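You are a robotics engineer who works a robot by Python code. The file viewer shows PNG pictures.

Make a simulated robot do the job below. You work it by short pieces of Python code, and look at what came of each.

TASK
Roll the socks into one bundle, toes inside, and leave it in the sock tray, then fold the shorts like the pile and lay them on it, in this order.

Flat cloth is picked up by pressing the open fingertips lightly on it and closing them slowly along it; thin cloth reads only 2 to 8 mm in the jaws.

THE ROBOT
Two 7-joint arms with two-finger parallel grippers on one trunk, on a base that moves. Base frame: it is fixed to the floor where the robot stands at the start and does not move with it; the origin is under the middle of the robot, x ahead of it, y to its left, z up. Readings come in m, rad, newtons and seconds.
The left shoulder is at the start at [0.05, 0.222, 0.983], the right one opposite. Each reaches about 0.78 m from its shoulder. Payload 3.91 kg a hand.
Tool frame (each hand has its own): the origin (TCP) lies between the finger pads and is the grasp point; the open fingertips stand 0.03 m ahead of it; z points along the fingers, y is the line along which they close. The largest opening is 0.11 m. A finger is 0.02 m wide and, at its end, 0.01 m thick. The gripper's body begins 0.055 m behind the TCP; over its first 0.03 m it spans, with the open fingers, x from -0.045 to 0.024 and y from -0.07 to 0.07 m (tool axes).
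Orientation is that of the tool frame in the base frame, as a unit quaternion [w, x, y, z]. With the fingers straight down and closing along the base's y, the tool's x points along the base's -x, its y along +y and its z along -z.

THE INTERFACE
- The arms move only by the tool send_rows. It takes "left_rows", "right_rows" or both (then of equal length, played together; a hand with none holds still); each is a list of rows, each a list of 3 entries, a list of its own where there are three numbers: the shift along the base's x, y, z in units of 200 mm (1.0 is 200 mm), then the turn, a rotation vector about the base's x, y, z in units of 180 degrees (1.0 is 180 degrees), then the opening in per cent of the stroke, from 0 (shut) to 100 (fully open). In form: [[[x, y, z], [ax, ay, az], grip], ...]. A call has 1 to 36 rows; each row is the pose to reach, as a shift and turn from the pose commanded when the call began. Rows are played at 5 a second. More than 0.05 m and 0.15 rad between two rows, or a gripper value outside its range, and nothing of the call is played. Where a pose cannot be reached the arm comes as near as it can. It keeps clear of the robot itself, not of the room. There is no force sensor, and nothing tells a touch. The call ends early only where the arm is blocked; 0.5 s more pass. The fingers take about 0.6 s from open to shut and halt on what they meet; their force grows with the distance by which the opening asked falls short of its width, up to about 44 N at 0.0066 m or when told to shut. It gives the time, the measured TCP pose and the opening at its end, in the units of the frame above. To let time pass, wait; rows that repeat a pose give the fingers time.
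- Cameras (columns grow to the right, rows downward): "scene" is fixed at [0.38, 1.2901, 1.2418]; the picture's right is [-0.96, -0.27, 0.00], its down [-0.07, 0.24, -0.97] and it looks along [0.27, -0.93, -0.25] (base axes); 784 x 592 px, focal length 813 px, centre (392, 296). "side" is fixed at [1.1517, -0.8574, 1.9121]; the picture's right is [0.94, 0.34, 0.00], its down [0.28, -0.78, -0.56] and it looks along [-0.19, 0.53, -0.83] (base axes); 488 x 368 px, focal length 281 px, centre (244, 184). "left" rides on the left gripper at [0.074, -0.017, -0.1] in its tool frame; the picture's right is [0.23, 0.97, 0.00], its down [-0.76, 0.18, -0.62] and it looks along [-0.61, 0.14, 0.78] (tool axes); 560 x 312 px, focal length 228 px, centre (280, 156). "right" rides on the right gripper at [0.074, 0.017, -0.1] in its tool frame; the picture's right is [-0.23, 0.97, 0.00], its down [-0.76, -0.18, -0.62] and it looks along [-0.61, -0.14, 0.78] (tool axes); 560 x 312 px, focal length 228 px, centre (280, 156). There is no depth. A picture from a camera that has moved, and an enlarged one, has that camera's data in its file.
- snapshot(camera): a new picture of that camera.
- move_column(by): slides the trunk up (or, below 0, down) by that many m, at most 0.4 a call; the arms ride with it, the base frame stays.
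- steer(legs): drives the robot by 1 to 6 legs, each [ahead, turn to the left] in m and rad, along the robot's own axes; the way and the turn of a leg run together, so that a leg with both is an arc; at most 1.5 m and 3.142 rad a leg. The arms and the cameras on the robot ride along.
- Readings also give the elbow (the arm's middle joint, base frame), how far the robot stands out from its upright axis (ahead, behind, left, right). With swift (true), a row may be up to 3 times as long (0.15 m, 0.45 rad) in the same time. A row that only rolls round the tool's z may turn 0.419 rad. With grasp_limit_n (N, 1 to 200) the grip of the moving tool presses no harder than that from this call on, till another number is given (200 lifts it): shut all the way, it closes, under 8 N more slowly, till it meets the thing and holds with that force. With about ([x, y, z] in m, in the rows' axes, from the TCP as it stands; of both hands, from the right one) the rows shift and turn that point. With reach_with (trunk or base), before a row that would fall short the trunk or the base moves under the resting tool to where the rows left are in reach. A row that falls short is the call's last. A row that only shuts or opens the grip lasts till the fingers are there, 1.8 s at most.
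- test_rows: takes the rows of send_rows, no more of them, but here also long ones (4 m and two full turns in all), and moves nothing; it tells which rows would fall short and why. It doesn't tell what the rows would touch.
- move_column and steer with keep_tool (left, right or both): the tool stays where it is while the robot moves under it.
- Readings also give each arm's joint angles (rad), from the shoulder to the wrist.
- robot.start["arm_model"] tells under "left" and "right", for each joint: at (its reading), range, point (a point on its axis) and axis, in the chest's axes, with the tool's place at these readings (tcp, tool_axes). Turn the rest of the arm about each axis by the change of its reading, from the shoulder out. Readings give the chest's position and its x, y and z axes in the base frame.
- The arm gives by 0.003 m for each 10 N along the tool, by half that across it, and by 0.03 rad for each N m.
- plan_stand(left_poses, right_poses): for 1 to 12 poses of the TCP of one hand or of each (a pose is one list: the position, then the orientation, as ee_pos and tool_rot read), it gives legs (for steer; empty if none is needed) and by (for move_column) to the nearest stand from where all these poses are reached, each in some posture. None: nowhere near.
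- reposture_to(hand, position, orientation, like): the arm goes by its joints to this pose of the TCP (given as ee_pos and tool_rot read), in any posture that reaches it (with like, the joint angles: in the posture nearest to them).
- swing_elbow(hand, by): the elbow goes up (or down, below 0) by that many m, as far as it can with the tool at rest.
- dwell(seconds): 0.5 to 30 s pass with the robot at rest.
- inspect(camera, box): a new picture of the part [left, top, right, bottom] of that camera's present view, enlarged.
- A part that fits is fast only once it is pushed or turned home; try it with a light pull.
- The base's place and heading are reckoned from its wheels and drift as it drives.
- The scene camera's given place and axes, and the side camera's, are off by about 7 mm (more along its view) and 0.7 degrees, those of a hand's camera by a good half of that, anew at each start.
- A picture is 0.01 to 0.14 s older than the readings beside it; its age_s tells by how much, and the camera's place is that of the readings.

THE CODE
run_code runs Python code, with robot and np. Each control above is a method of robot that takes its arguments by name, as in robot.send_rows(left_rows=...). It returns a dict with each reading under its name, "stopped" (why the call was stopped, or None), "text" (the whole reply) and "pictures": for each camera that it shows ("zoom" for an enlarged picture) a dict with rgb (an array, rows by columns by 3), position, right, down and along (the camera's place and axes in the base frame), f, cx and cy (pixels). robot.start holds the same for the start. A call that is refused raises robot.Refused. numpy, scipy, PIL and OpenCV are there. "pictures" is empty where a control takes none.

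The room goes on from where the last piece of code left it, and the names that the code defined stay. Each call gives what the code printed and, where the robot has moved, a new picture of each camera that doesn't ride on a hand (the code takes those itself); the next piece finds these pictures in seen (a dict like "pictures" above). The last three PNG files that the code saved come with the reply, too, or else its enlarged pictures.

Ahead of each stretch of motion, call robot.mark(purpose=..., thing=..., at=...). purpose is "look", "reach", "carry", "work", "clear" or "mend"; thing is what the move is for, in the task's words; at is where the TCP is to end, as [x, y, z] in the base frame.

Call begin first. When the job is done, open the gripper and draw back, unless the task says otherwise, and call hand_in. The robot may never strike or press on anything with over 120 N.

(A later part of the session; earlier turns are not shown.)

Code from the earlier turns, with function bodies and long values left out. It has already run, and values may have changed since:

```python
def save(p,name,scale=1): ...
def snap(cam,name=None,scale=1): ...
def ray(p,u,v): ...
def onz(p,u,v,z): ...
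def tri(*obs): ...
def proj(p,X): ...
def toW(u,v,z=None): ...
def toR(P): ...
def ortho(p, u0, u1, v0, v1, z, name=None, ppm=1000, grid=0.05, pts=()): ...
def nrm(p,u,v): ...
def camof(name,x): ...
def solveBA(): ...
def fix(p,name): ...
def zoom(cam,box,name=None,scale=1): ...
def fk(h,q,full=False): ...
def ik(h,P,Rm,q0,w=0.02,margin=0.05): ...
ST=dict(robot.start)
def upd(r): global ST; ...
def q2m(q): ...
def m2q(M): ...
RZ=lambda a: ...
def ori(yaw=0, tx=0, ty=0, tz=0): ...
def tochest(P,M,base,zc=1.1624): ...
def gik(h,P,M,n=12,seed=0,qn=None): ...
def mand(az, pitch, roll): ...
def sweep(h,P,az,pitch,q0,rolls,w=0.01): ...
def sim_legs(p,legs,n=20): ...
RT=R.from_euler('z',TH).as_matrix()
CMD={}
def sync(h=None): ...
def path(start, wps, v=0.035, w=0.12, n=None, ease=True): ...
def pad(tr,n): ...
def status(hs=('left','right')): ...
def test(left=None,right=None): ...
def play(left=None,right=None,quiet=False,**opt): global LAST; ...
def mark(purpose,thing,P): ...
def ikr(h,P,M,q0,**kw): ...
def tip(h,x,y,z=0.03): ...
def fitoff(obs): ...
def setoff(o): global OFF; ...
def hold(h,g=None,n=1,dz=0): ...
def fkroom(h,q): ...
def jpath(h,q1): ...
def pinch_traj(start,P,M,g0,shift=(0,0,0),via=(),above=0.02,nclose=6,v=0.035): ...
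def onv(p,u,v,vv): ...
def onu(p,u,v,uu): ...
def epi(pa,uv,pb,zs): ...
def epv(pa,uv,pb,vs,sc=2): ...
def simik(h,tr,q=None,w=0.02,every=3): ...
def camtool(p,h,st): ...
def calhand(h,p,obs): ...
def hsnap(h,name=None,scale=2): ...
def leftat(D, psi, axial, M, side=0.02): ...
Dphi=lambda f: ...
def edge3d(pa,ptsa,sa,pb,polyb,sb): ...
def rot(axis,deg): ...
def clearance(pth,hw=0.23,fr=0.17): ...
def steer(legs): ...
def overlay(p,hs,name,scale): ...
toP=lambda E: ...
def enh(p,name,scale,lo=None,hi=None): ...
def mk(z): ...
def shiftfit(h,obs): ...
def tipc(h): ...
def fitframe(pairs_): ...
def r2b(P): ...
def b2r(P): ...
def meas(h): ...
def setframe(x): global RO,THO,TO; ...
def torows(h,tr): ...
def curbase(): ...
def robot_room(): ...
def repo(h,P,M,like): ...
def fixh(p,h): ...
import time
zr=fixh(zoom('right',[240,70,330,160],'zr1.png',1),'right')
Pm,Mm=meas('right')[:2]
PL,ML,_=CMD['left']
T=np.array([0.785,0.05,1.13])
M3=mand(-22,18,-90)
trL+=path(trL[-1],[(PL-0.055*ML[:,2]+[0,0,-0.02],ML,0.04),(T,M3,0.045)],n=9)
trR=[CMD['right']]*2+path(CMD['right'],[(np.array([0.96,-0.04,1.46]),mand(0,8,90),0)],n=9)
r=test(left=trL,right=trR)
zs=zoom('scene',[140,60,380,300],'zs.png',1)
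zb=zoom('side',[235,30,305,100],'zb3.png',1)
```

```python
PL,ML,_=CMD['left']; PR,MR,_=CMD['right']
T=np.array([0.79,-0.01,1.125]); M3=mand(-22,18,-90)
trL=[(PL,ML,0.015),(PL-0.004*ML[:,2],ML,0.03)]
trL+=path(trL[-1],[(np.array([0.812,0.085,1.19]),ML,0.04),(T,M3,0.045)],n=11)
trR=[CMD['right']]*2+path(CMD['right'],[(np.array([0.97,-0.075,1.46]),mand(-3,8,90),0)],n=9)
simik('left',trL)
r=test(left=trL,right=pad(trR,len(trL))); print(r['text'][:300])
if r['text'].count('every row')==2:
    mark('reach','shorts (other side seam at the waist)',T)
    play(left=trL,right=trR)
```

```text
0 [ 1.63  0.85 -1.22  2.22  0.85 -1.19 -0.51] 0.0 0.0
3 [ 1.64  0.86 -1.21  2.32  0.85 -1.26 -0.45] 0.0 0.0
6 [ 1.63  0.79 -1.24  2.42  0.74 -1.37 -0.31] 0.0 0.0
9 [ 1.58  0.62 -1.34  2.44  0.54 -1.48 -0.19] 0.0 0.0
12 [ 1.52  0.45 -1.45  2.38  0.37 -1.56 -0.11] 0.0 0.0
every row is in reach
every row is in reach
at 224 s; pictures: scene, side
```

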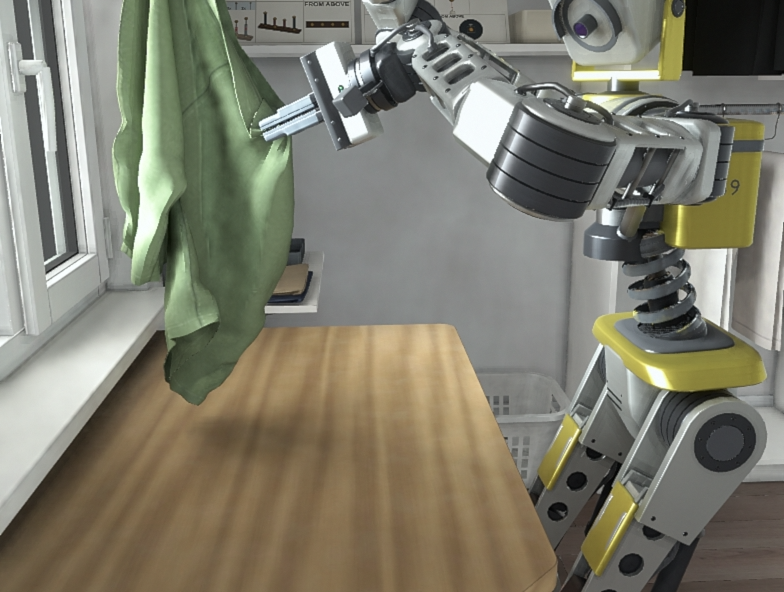

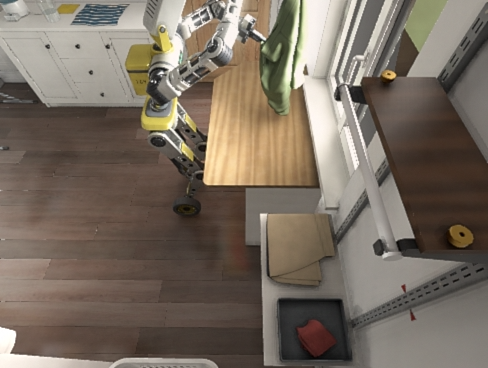

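```python
mark('reach','shorts (other side seam at the waist)',T)
play(left=trL,right=trR)
time.sleep(3.5)
pl=hsnap('left','l1.png')
zs=zoom('scene',[140,60,380,300],'zs.png',1); enh(zs,'zs.png',1.6)
zb=zoom('side',[235,40,305,110],'zb3.png',1); enh(zb,'zb3.png',2)
```

```text
left P [ 0.7902 -0.0081  1.1245] err [ 0.2  1.9 -0.5] ang 0.5 grip 0.0447 q [ 1.54  0.45 -1.44  2.38  0.38 -1.56 -0.11]
right P [ 0.9701 -0.0757  1.46  ] err [ 0.1 -0.7  0. ] ang 0.3 grip 0.0016 q [ 2.06  0.23 -1.14  1.22  0.63 -1.44 -0.68]
t 228.2 chest [ 0.38  -0.007  1.162]
at 233 s; pictures: scene, side, l1.png, zs.png, zb3.png
```

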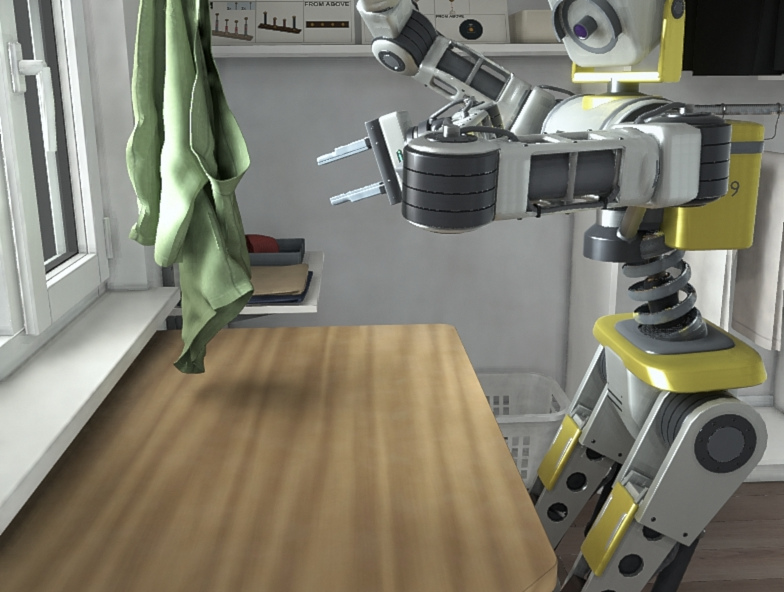

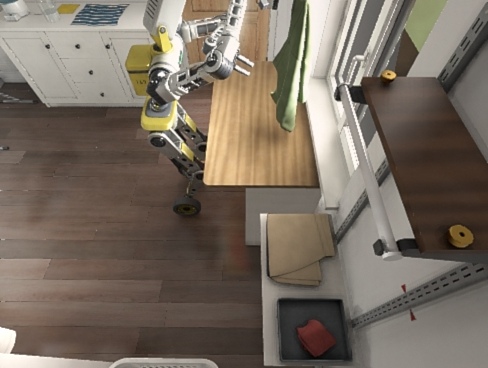

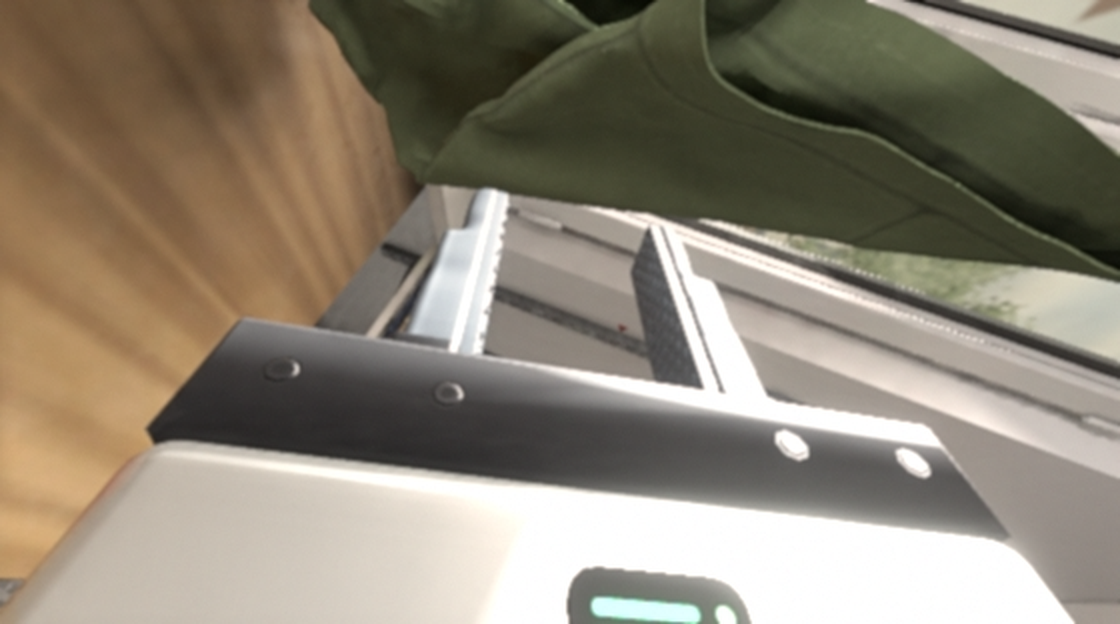

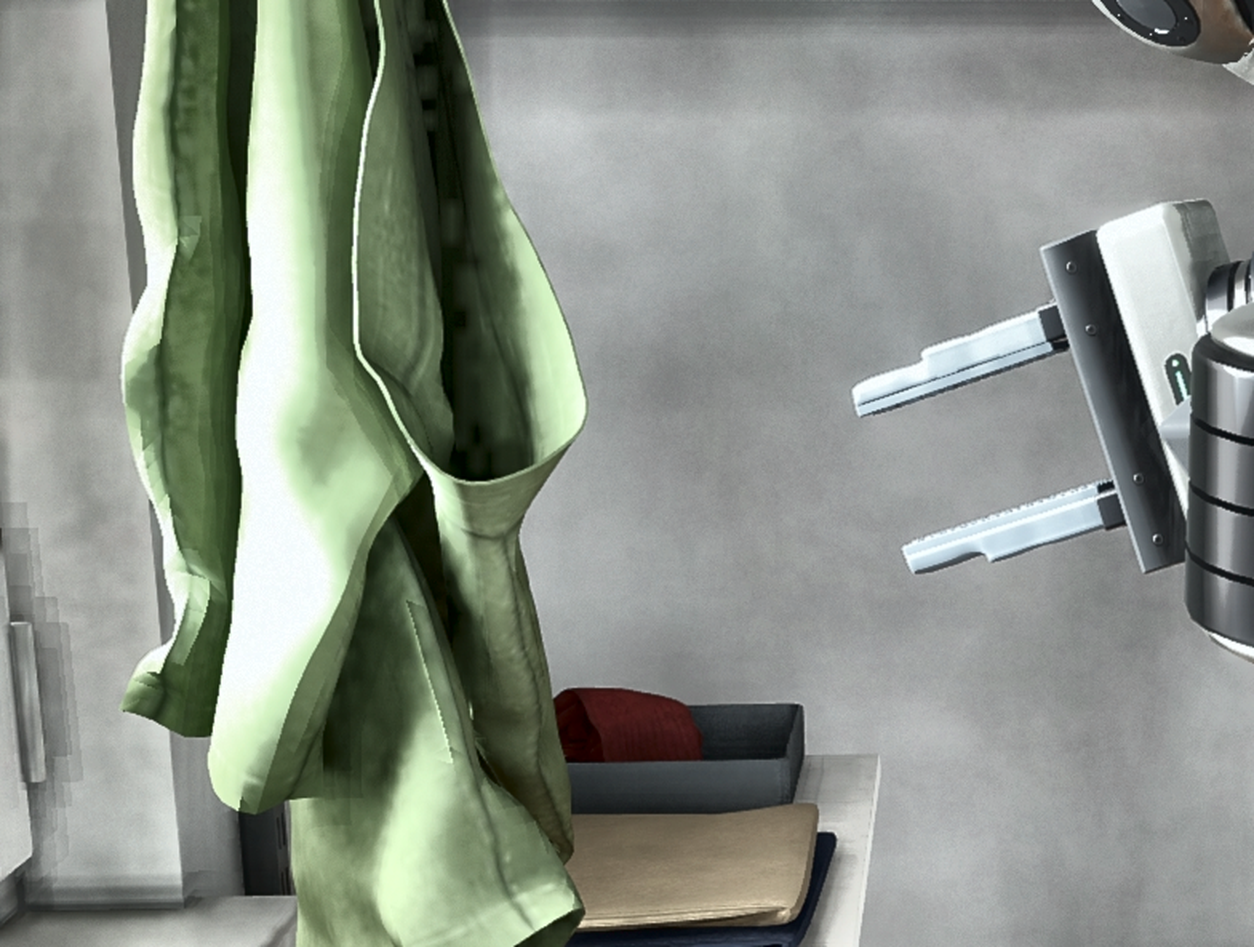

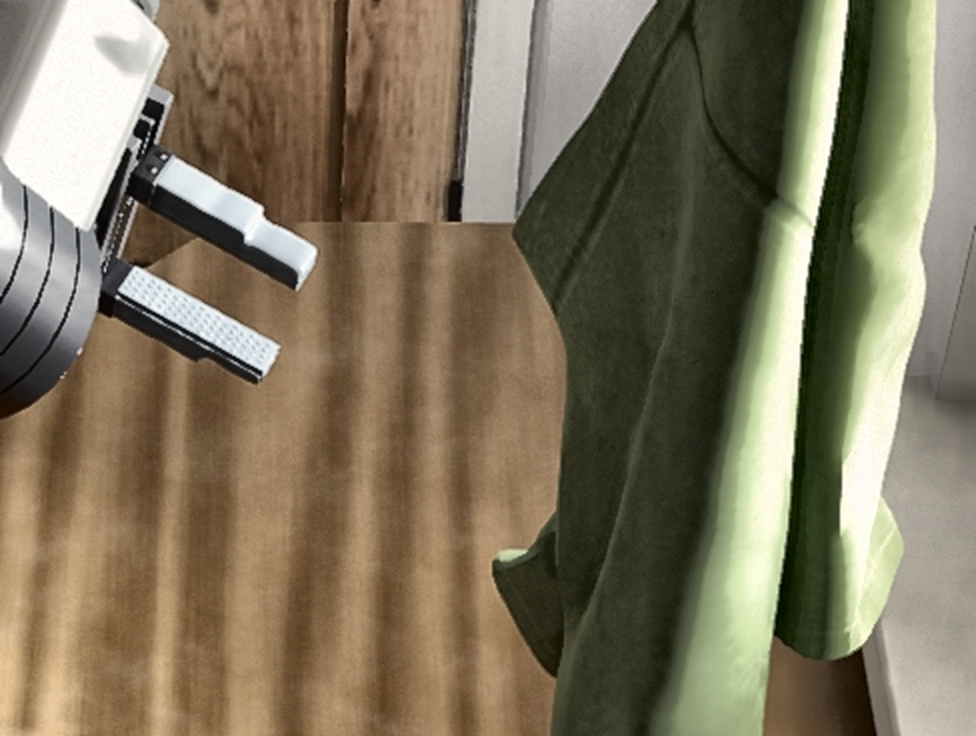

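```python
time.sleep(3.5)
zs=zoom('scene',[185,130,275,230],'zs.png',1); enh(zs,'zs.png',1.6)
zl=fixh(zoom('left',[270,0,430,90],'zl1.png',1),'left'); enh(zl,'zl1.png',2,0,130)
zl2=fixh(zoom('left',[400,40,560,160],'zl2.png',1),'left'); enh(zl2,'zl2.png',2,0,130)
```

```text
at 235 s; pictures: zs.png, zl1.png, zl2.png
```

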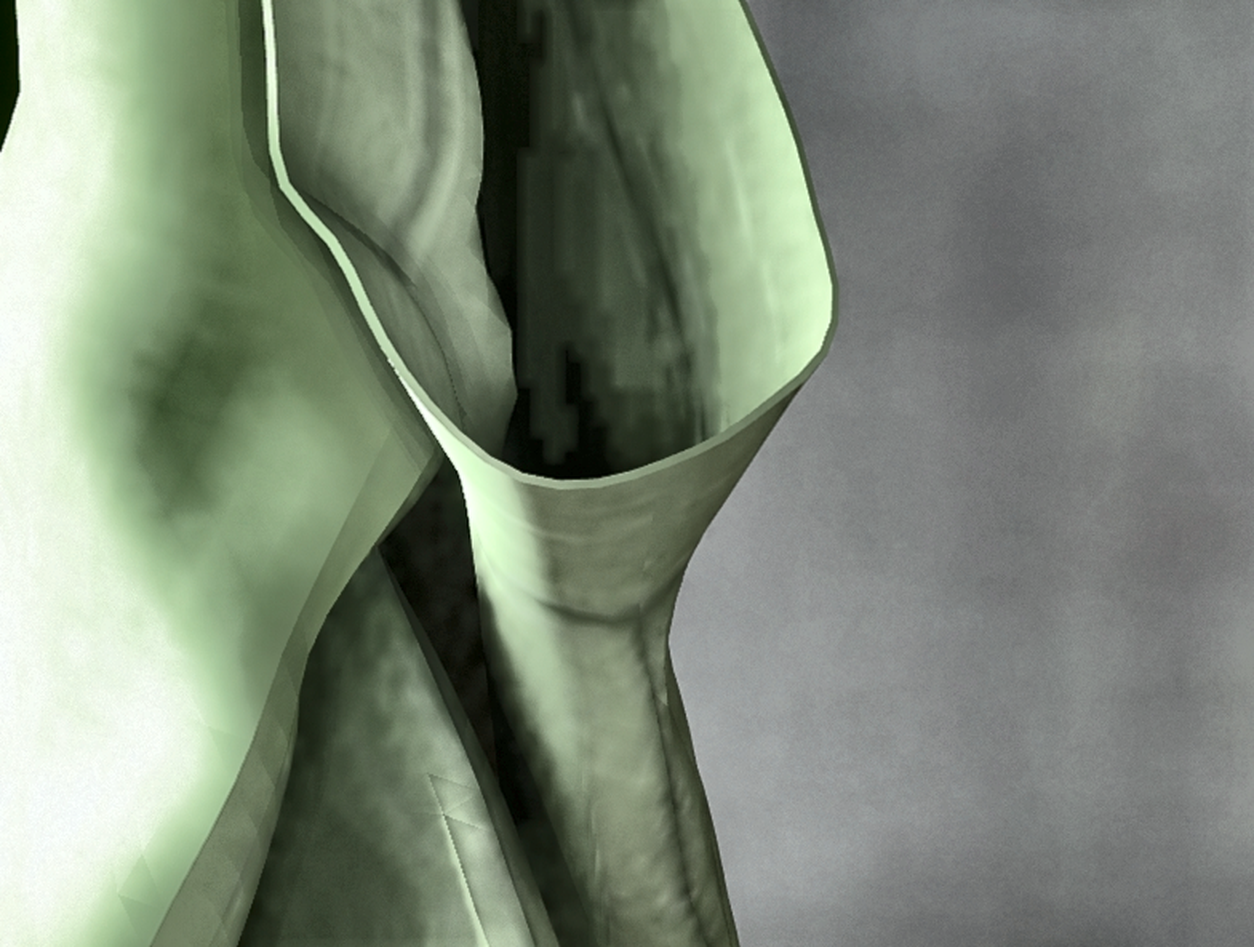

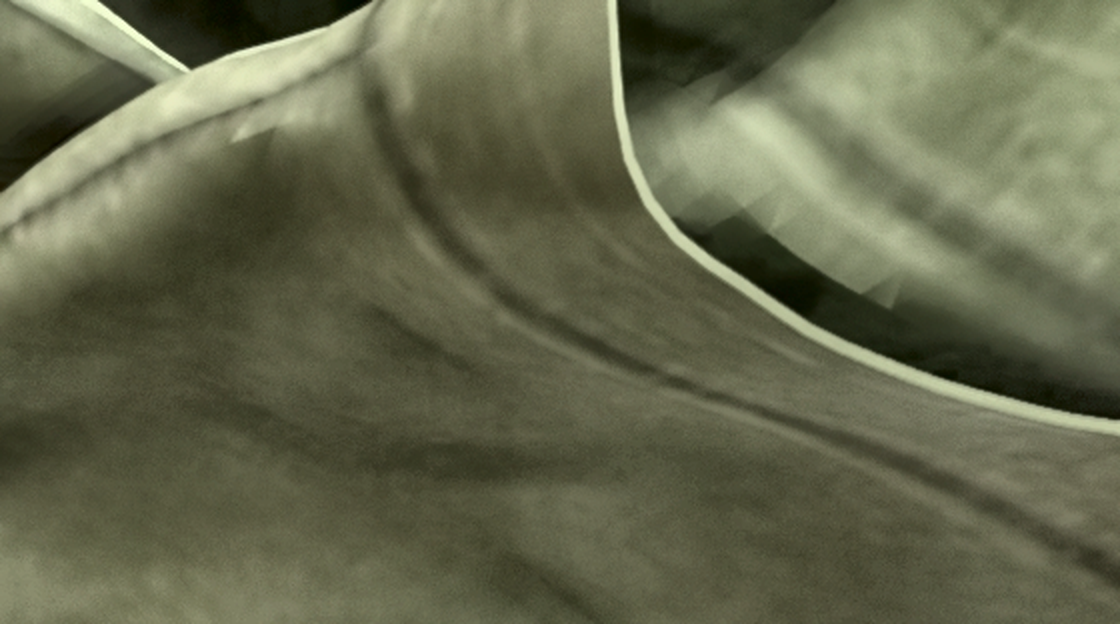

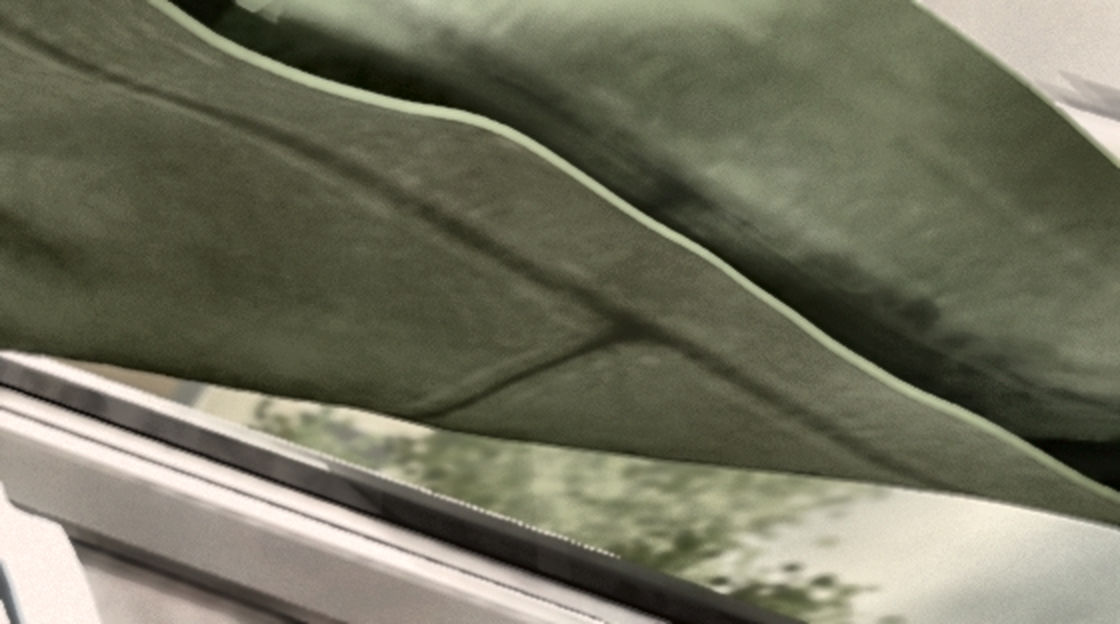

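```python
J,res=tri((zs,642/1.6,620/1.6),(zl,370/2,52/2)); J=toR(J); print('J',J,res)
zb=zoom('side',[235,30,305,100],'zb3.png',1); enh(zb,'zb3.png',2)
from scipy.interpolate import splprep,splev
def curve(pts,n=200):
    pts=np.array(pts,float); tck,u=splprep(pts.T,s=0,k=min(3,len(pts)-1)); return np.array(splev(np.linspace(0,1,n),tck)).T
cs=curve([(520,475),(570,484),(620,477),(700,449),(760,413),(815,365),(834,300),(822,230),(790,115),(745,0)])/1.6
rim=[]
for a in [(612,5),(614,60),(622,130),(645,195),(700,258),(800,325),(950,390)]:
    best=min(((tri((zl,a[0]/2,a[1]/2),(zs,*c))) for c in cs),key=lambda t:t[1][0])
    X=toR(best[0]); rim.append(X); print(a,X.round(3),best[1],np.round(np.array(proj(zs,RT@X))*1.6),round(np.linalg.norm(X-J),3))
# side seam below junction
cs2=curve([(642,620),(655,690),(668,780),(685,870),(700,940)])/1.6
for a in [(300,80),(200,125),(100,175),(10,232)]:
    best=min(((tri((zl,a[0]/2,a[1]/2),(zs,*c))) for c in cs2),key=lambda t:t[1][0]); print(a,toR(best[0]).round(3),best[1])
```

```text
J [ 0.94466874 -0.01053082  1.0996    ] [0.0014, 0.0014]
(612, 5) [0.924 0.011 1.129] [0.0, 0.0] [761. 412.] 0.042
(614, 60) [0.921 0.007 1.132] [0.0001, 0.0001] [788. 392.] 0.044
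(622, 130) [0.917 0.002 1.135] [0.0, 0.0] [816. 362.] 0.047
(645, 195) [ 0.915 -0.003  1.14 ] [0.0, 0.0] [832. 322.] 0.051
(700, 258) [ 0.916 -0.008  1.149] [0.0001, 0.0001] [829. 257.] 0.057
(800, 325) [ 0.92  -0.014  1.163] [0.0001, 0.0001] [801. 149.] 0.068
(950, 390) [ 0.927 -0.02   1.184] [0.0004, 0.0004] [746.  -3.] 0.087
(300, 80) [ 0.945 -0.016  1.093] [0.0001, 0.0001]
(200, 125) [ 0.945 -0.026  1.08 ] [0.0, 0.0]
(100, 175) [ 0.945 -0.037  1.066] [0.0, 0.0]
(10, 232) [ 0.945 -0.05   1.052] [0.0, 0.0]
at 235 s; pictures: zb3.png
```

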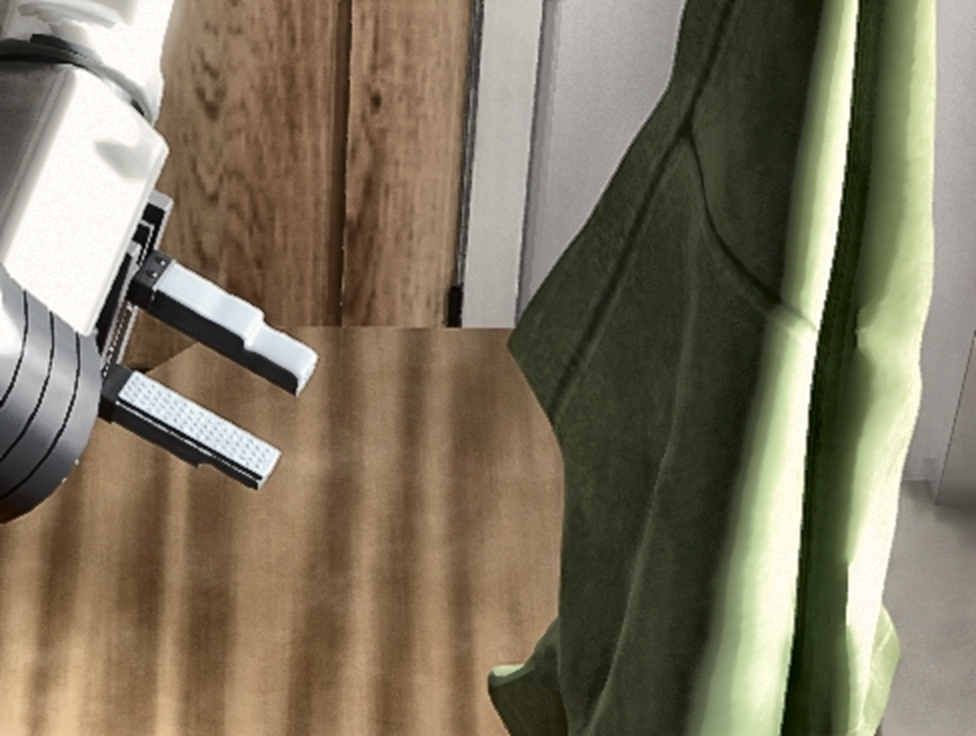

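```python
C,res=tri((zl2,635/2,330/2),(zb,687/2,132/2)); C=toR(C); print(C,res)
Pm,Mm=meas('right')[:2]; G=Pm+0.045*Mm[:,2]
print(np.linalg.norm(C-G),np.linalg.norm(C-J))
ps=snap('scene')
# waistband seam between: match left cam curve with side cam curve
cb=curve([(687,132),(655,190),(610,300),(555,410)])/2
pts=[C]
for a in [(500,255),(350,170),(200,115),(60,55)]:
    best=min(((tri((zl2,a[0]/2,a[1]/2),(zb,*c))) for c in cb),key=lambda t:t[1][0]); print(a,toR(best[0]).round(3),best[1]); pts.append(toR(best[0]))
pts.append(J); print(np.linalg.norm(np.diff(pts,axis=0),axis=1).sum())
for x,y in [(570,484),(620,477),(670,461),(700,449),(450,425),(345,270),(280,180)]:
    print(x,y,[onv(zs,x/1.6,y/1.6,v).round(3) for v in (0.02,)])
pr=hsnap('right','r1.png')
```

```text
[ 0.96987912 -0.07429897  1.2785    ] [0.0004, 0.0004]
0.1809826310167059 0.19159110104595153
(500, 255) [ 0.96  -0.061  1.241] [0.0, 0.0]
(350, 170) [ 0.954 -0.05   1.204] [0.0001, 0.0001]
(200, 115) [ 0.947 -0.044  1.172] [0.0001, 0.0001]
(60, 55) [ 0.939 -0.036  1.143] [0.0, 0.0]
0.19502453283335422
570 484 [array([0.949, 0.02 , 1.121])]
620 477 [array([0.942, 0.02 , 1.122])]
670 461 [array([0.936, 0.02 , 1.124])]
700 449 [array([0.931, 0.02 , 1.125])]
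450 425 [array([0.965, 0.02 , 1.129])]
345 270 [array([0.978, 0.02 , 1.15 ])]
280 180 [array([0.986, 0.02 , 1.162])]
at 235 s; pictures: r1.png
```

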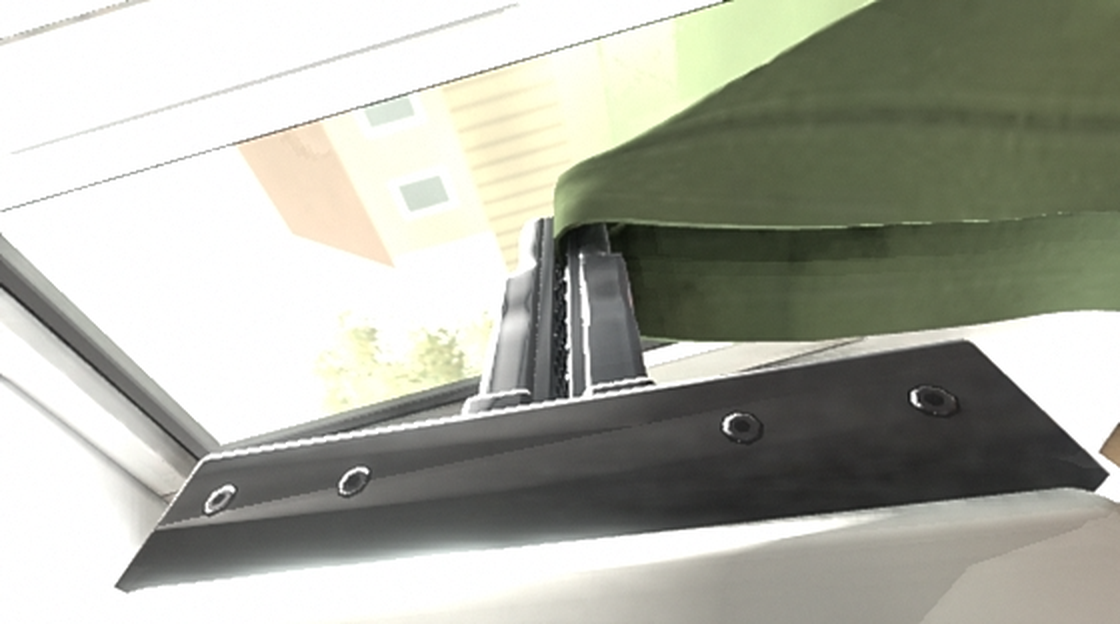

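```python
E=np.array([0.9385,0.018,1.1225])
Mg=mand(-73,38,-90); z_=Mg[:,2]
T=E+0.002*z_
trL=path(CMD['left'],[(np.array([0.85,0.075,1.16]),mand(-52,30,-90),0.036),(E-0.065*z_,Mg,0.03)],v=0.03,ease=True)
trL=trL[:-1]+path(trL[-2],[(E-0.05*z_,Mg,0.03),(T,Mg,0.03)],v=0.016)
simik('left',trL)
r=test(left=trL)
if 'every row' in r['text']:
    mark('reach','shorts (other side seam at the waist)',T)
    play(left=trL)
    time.sleep(2)
    zl=fixh(zoom('left',[200,40,400,200],'zl1.png',1),'left'); enh(zl,'zl1.png',2,0,200)
    zs=zoom('scene',[175,110,295,240],'zs.png',1); enh(zs,'zs.png',1.6)
```

```text
0 [ 1.54  0.51 -1.42  2.4   0.42 -1.48 -0.15] 0.0 0.0
3 [ 1.61  0.91 -1.32  2.27  1.02 -0.9  -0.74] 0.0 0.0
6 [ 1.57  0.85 -1.23  1.87  1.7  -0.9  -1.6 ] 0.0 0.0
9 [ 1.56  0.64 -1.18  1.47  1.92 -1.12 -2.04] 0.0 0.0
12 [ 1.54  0.53 -1.21  1.37  1.89 -1.09 -2.08] 0.0 0.0
14 [ 1.52  0.49 -1.23  1.36  1.87 -1.06 -2.07] 0.0 0.0
every row is in reach
left P [0.9393 0.0175 1.121 ] err [ 0.4  1.  -0.3] ang 0.3 grip 0.0304 q [ 1.59  0.51 -1.34  1.36  1.96 -1.   -2.1 ]
t 238.5 chest [ 0.38  -0.007  1.162]
at 240 s; pictures: scene, side, zl1.png, zs.png
```

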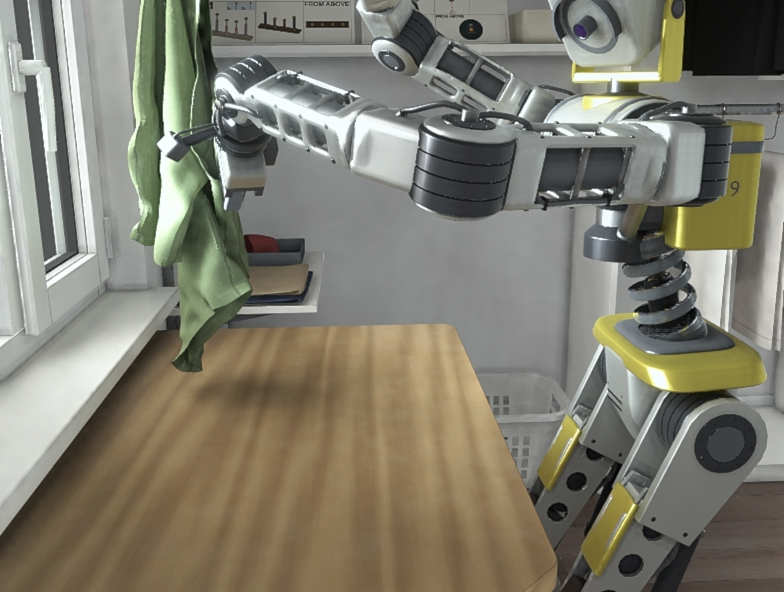

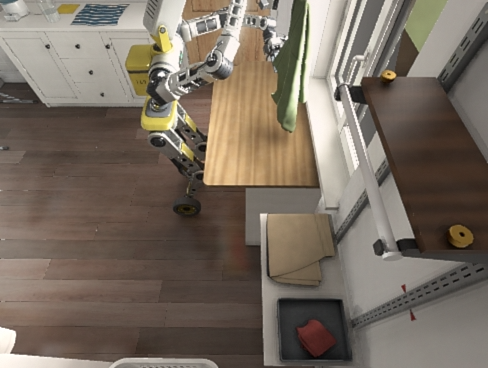

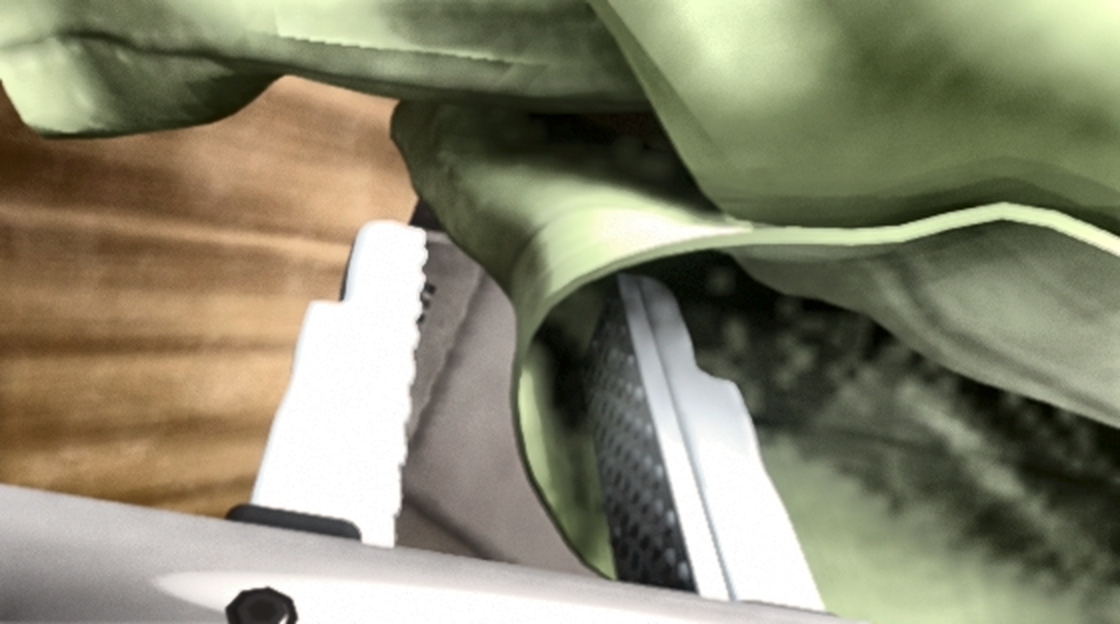

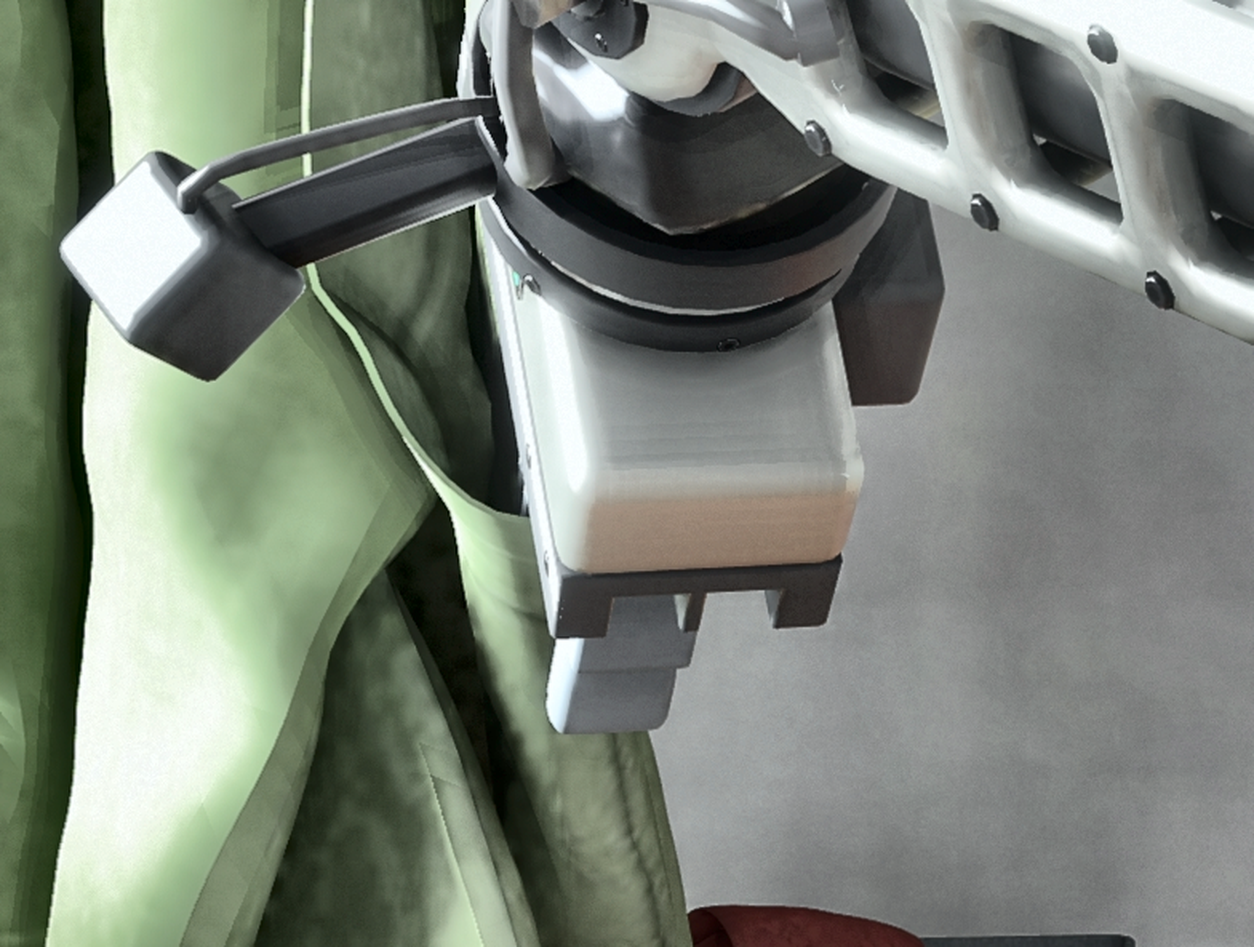

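```python
PL,ML,_=CMD['left']
play(left=[(PL,ML,g) for g in (0.018,0.006,0.0)])
qL=np.array(ST['left_joint angles']); qR=np.array(ST['right_joint angles'])
c=0.07
def hangposes(u,z,pitch,span=0.35,c=c,azl=0,azr=0):
    return (np.array([u,c+span/2,z]),mand(azl,pitch,0),0.0),(np.array([u,c-span/2,z]),mand(azr,pitch,180),0.0)
HL,HR=hangposes(0.95,1.33,45)
N=24
trL=path(CMD['left'],[(np.array([0.94,0.125,1.16]),mand(-50,40,-62),0),(np.array([0.945,0.21,1.25]),mand(-22,43,-30),0),HL],n=N)
trR=path(CMD['right'],[(np.array([0.965,-0.10,1.43]),mand(-2,20,120),0),(np.array([0.955,-0.11,1.385]),mand(0,33,150),0),HR],n=N)
print([round(float(np.linalg.norm(a[0]+0.02*a[1][:,2]-b[0]-0.005*b[1][:,2])),3) for a,b in zip(trR,trL)])
simik('left',trL); simik('right',trR)
test(left=trL,right=trR)
```

```text
left P [0.9394 0.0176 1.121 ] err [ 0.4  1.1 -0.3] ang 0.2 grip 0.0022 q [ 1.59  0.51 -1.34  1.36  1.96 -1.   -2.1 ]
t 241.3 chest [ 0.38  -0.007  1.162]
[0.354, 0.353, 0.353, 0.352, 0.352, 0.351, 0.351, 0.35, 0.349, 0.348, 0.347, 0.346, 0.345, 0.344, 0.343, 0.343, 0.343, 0.343, 0.344, 0.345, 0.347, 0.348, 0.35, 0.35]
0 [ 1.59  0.53 -1.34  1.38  1.95 -0.99 -2.1 ] 0.0 0.0
3 [ 1.64  0.65 -1.36  1.48  1.86 -0.99 -2.11] 0.0 0.0
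6 [ 1.69  0.75 -1.36  1.56  1.78 -1.   -2.14] 0.0 0.0
9 [ 1.76  0.81 -1.38  1.59  1.7  -1.06 -2.16] 0.0 0.0
12 [ 1.86  0.83 -1.39  1.57  1.63 -1.16 -2.2 ] 0.0 0.0
15 [ 1.96  0.82 -1.4   1.53  1.56 -1.25 -2.25] 0.0 0.0
18 [ 2.05  0.77 -1.42  1.43  1.52 -1.37 -2.37] 0.0 0.0
21 [ 2.14  0.69 -1.45  1.32  1.47 -1.47 -2.5 ] 0.0 0.0
23 [ 2.17  0.66 -1.47  1.27  1.45 -1.5  -2.55] 0.0 0.0
0 [ 2.06  0.24 -1.13  1.23  0.63 -1.45 -0.66] 0.0 0.0
3 [ 2.04  0.24 -1.07  1.22  0.66 -1.52 -0.52] 0.0 0.0
6 [ 2.01  0.25 -1.    1.22  0.69 -1.58 -0.36] 0.0 0.0
9 [ 1.98  0.25 -0.95  1.22  0.71 -1.65 -0.19] 0.0 0.0
12 [ 1.94  0.24 -0.89  1.23  0.74 -1.73 -0.01] 0.0 0.0
15 [ 1.9   0.24 -0.84  1.24  0.76 -1.79  0.17] 0.0 0.0
18 [ 1.86  0.22 -0.8   1.24  0.75 -1.86  0.38] 0.0 0.0
21 [ 1.82  0.2  -0.76  1.23  0.75 -1.92  0.58] 0.0 0.0
23 [ 1.79  0.19 -0.74  1.23  0.75 -1.94  0.66] 0.0 0.0
every row is in reach
at 242 s; pictures: scene, side
```

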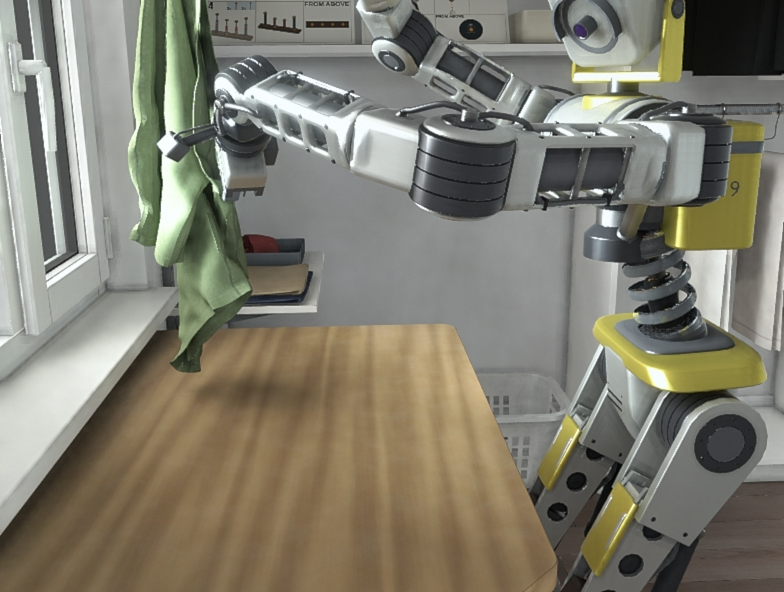

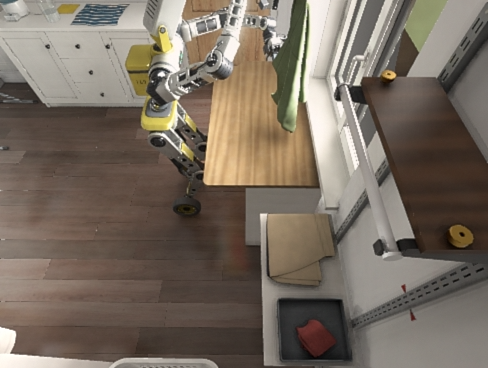

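```python
def hangposes(u,z,pitch,span=0.35,c=c,azl=0,azr=0,pr_=None):
    Ml=mand(azl,pitch,0); Mr=mand(azr,pr_ if pr_ is not None else pitch,180)
    return (np.array([u,c+span/2,z])-0.002*Ml[:,2],Ml,0.0),(np.array([u,c-span/2,z])-0.018*Mr[:,2],Mr,0.0)
HL,HR=hangposes(0.96,1.32,40)
trL=path(CMD['left'],[(np.array([0.94,0.12,1.158]),mand(-50,39,-62),0),(np.array([0.95,0.205,1.245]),mand(-22,40,-30),0),HL],n=N)
trR=path(CMD['right'],[(np.array([0.963,-0.10,1.43]),mand(-2,18,120),0),(np.array([0.953,-0.11,1.385]),mand(0,30,150),0),HR],n=N)
print([round(float(np.linalg.norm(a[0]+0.018*a[1][:,2]-b[0]-0.002*b[1][:,2])),3) for a,b in zip(trR,trL)])
r=test(left=trL,right=trR)
if 'every row' in r['text']:
    mark('work','shorts (spread them by the waist)',HL[0])
    play(left=trL,right=trR)
    time.sleep(3.5)
    pl=hsnap('left','l1.png'); pr=hsnap('right','r1.png')
    zb=zoom('side',[220,0,340,130],'zb3.png',1); enh(zb,'zb3.png',2)
```

```text
[0.353, 0.352, 0.352, 0.351, 0.351, 0.35, 0.35, 0.349, 0.348, 0.347, 0.345, 0.344, 0.343, 0.342, 0.341, 0.341, 0.341, 0.342, 0.343, 0.345, 0.346, 0.348, 0.35, 0.35]
every row is in reach
left P [0.9576 0.2454 1.3217] err [-0.9  0.4  0.4] ang 0.2 grip 0.0022 q [ 2.11  0.71 -1.44  1.37  1.36 -1.42 -2.5 ]
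right P [ 0.945  -0.1059  1.3326] err [-1.2 -0.9  1. ] ang 0.3 grip 0.0016 q [ 1.76  0.22 -0.75  1.35  0.72 -1.92  0.7 ]
t 247.2 chest [ 0.38  -0.007  1.164]
at 251 s; pictures: scene, side, l1.png, r1.png, zb3.png
```

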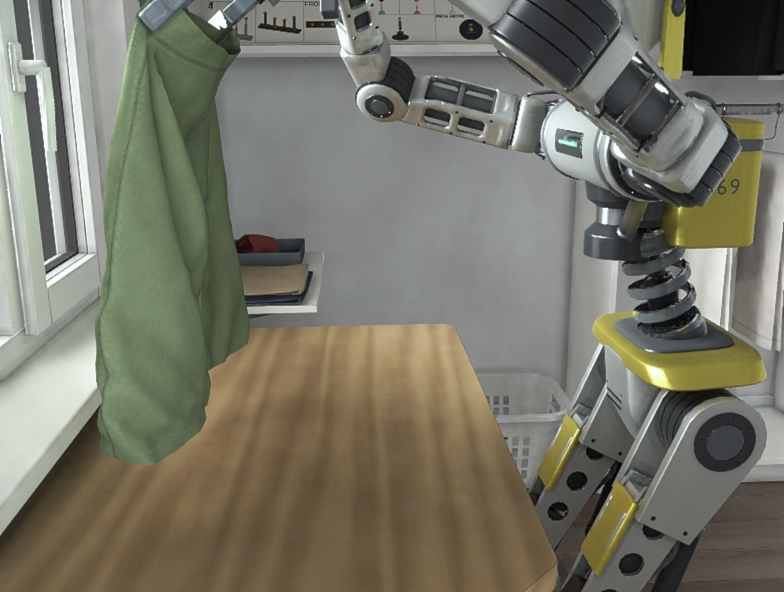

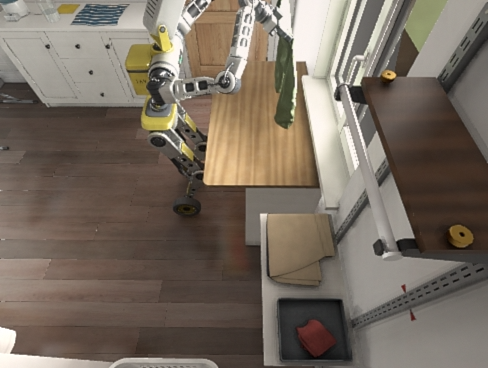

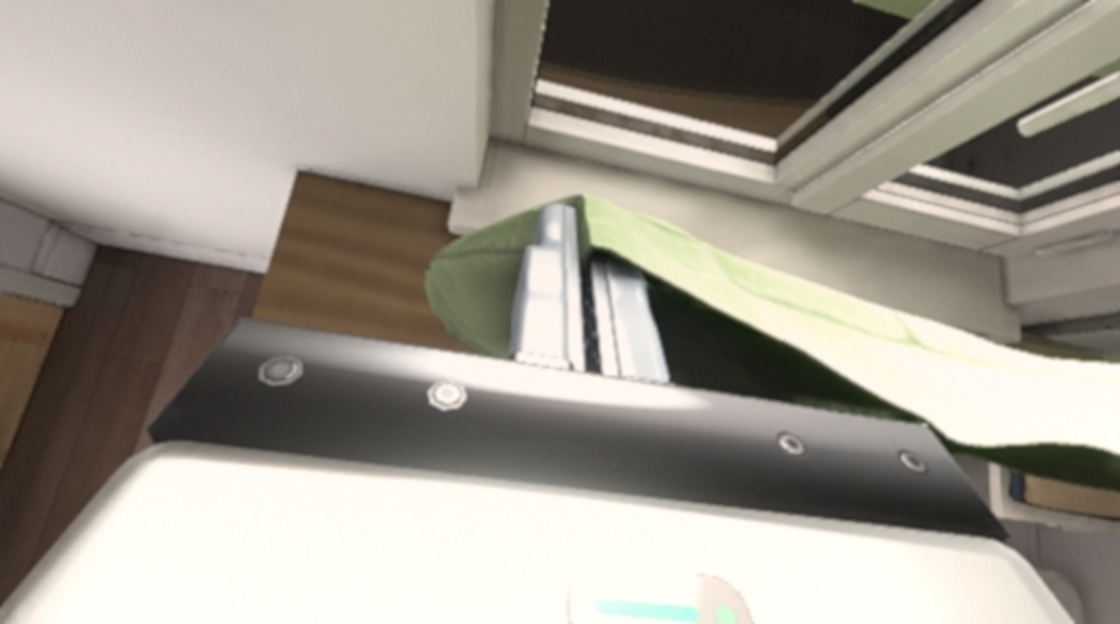

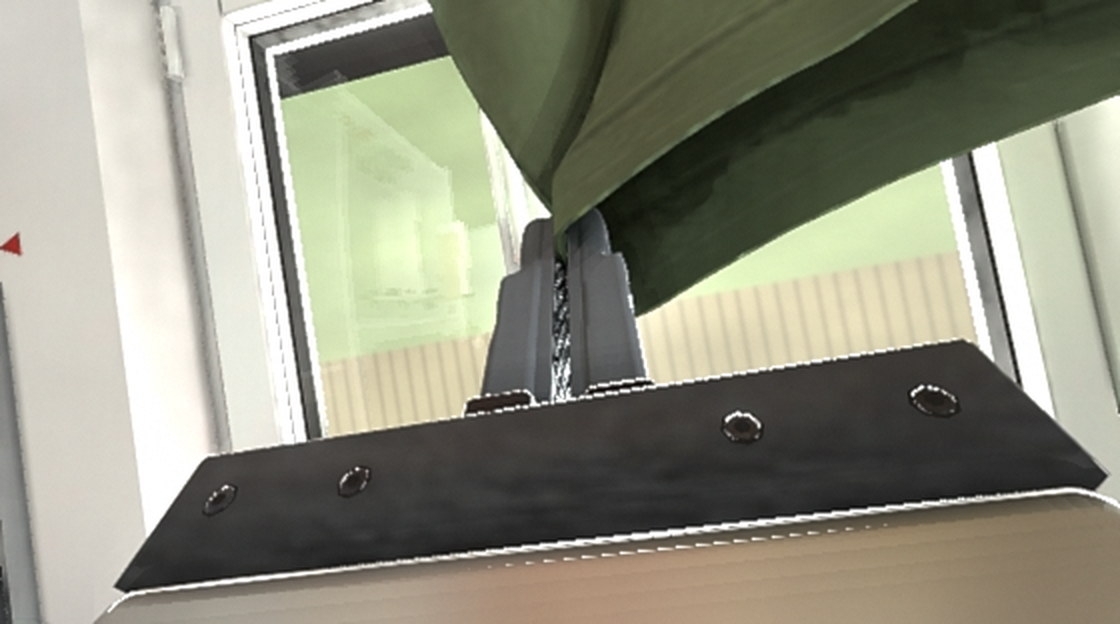

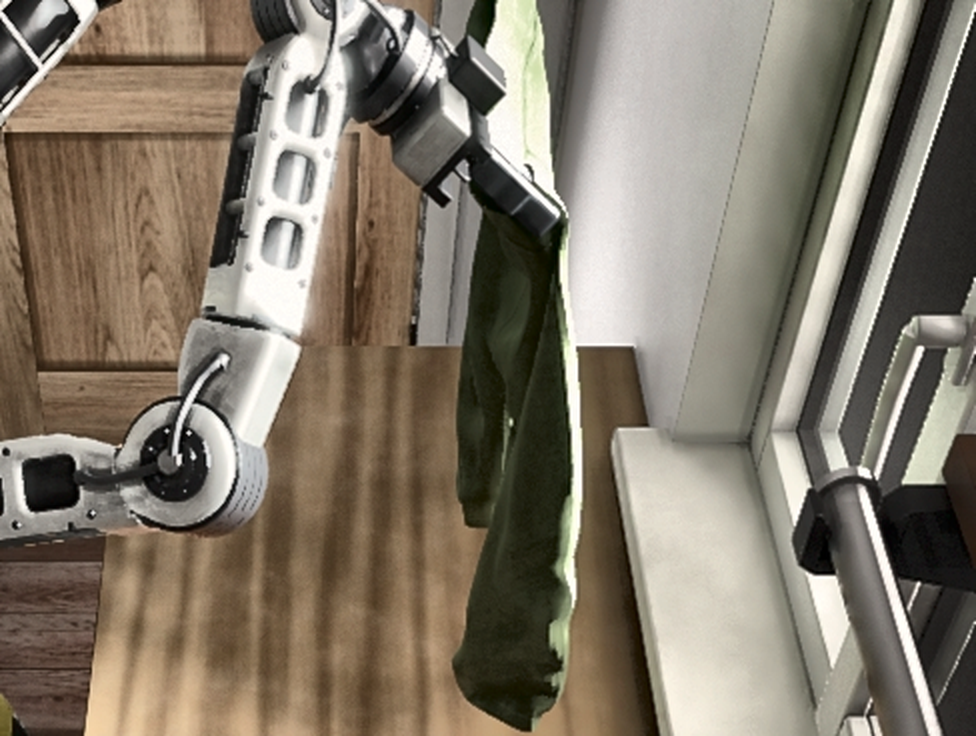

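```python
time.sleep(3)
zs=zoom('scene',[80,0,280,150],'zs.png',1); enh(zs,'zs.png',1.5)
zs2=zoom('scene',[70,120,290,480],'zs2.png',1); enh(zs2,'zs2.png',1.6)
zb=zoom('side',[262,70,312,135],'zb3.png',1); enh(zb,'zb3.png',2)
```

```text
at 252 s; pictures: zs.png, zs2.png, zb3.png
```

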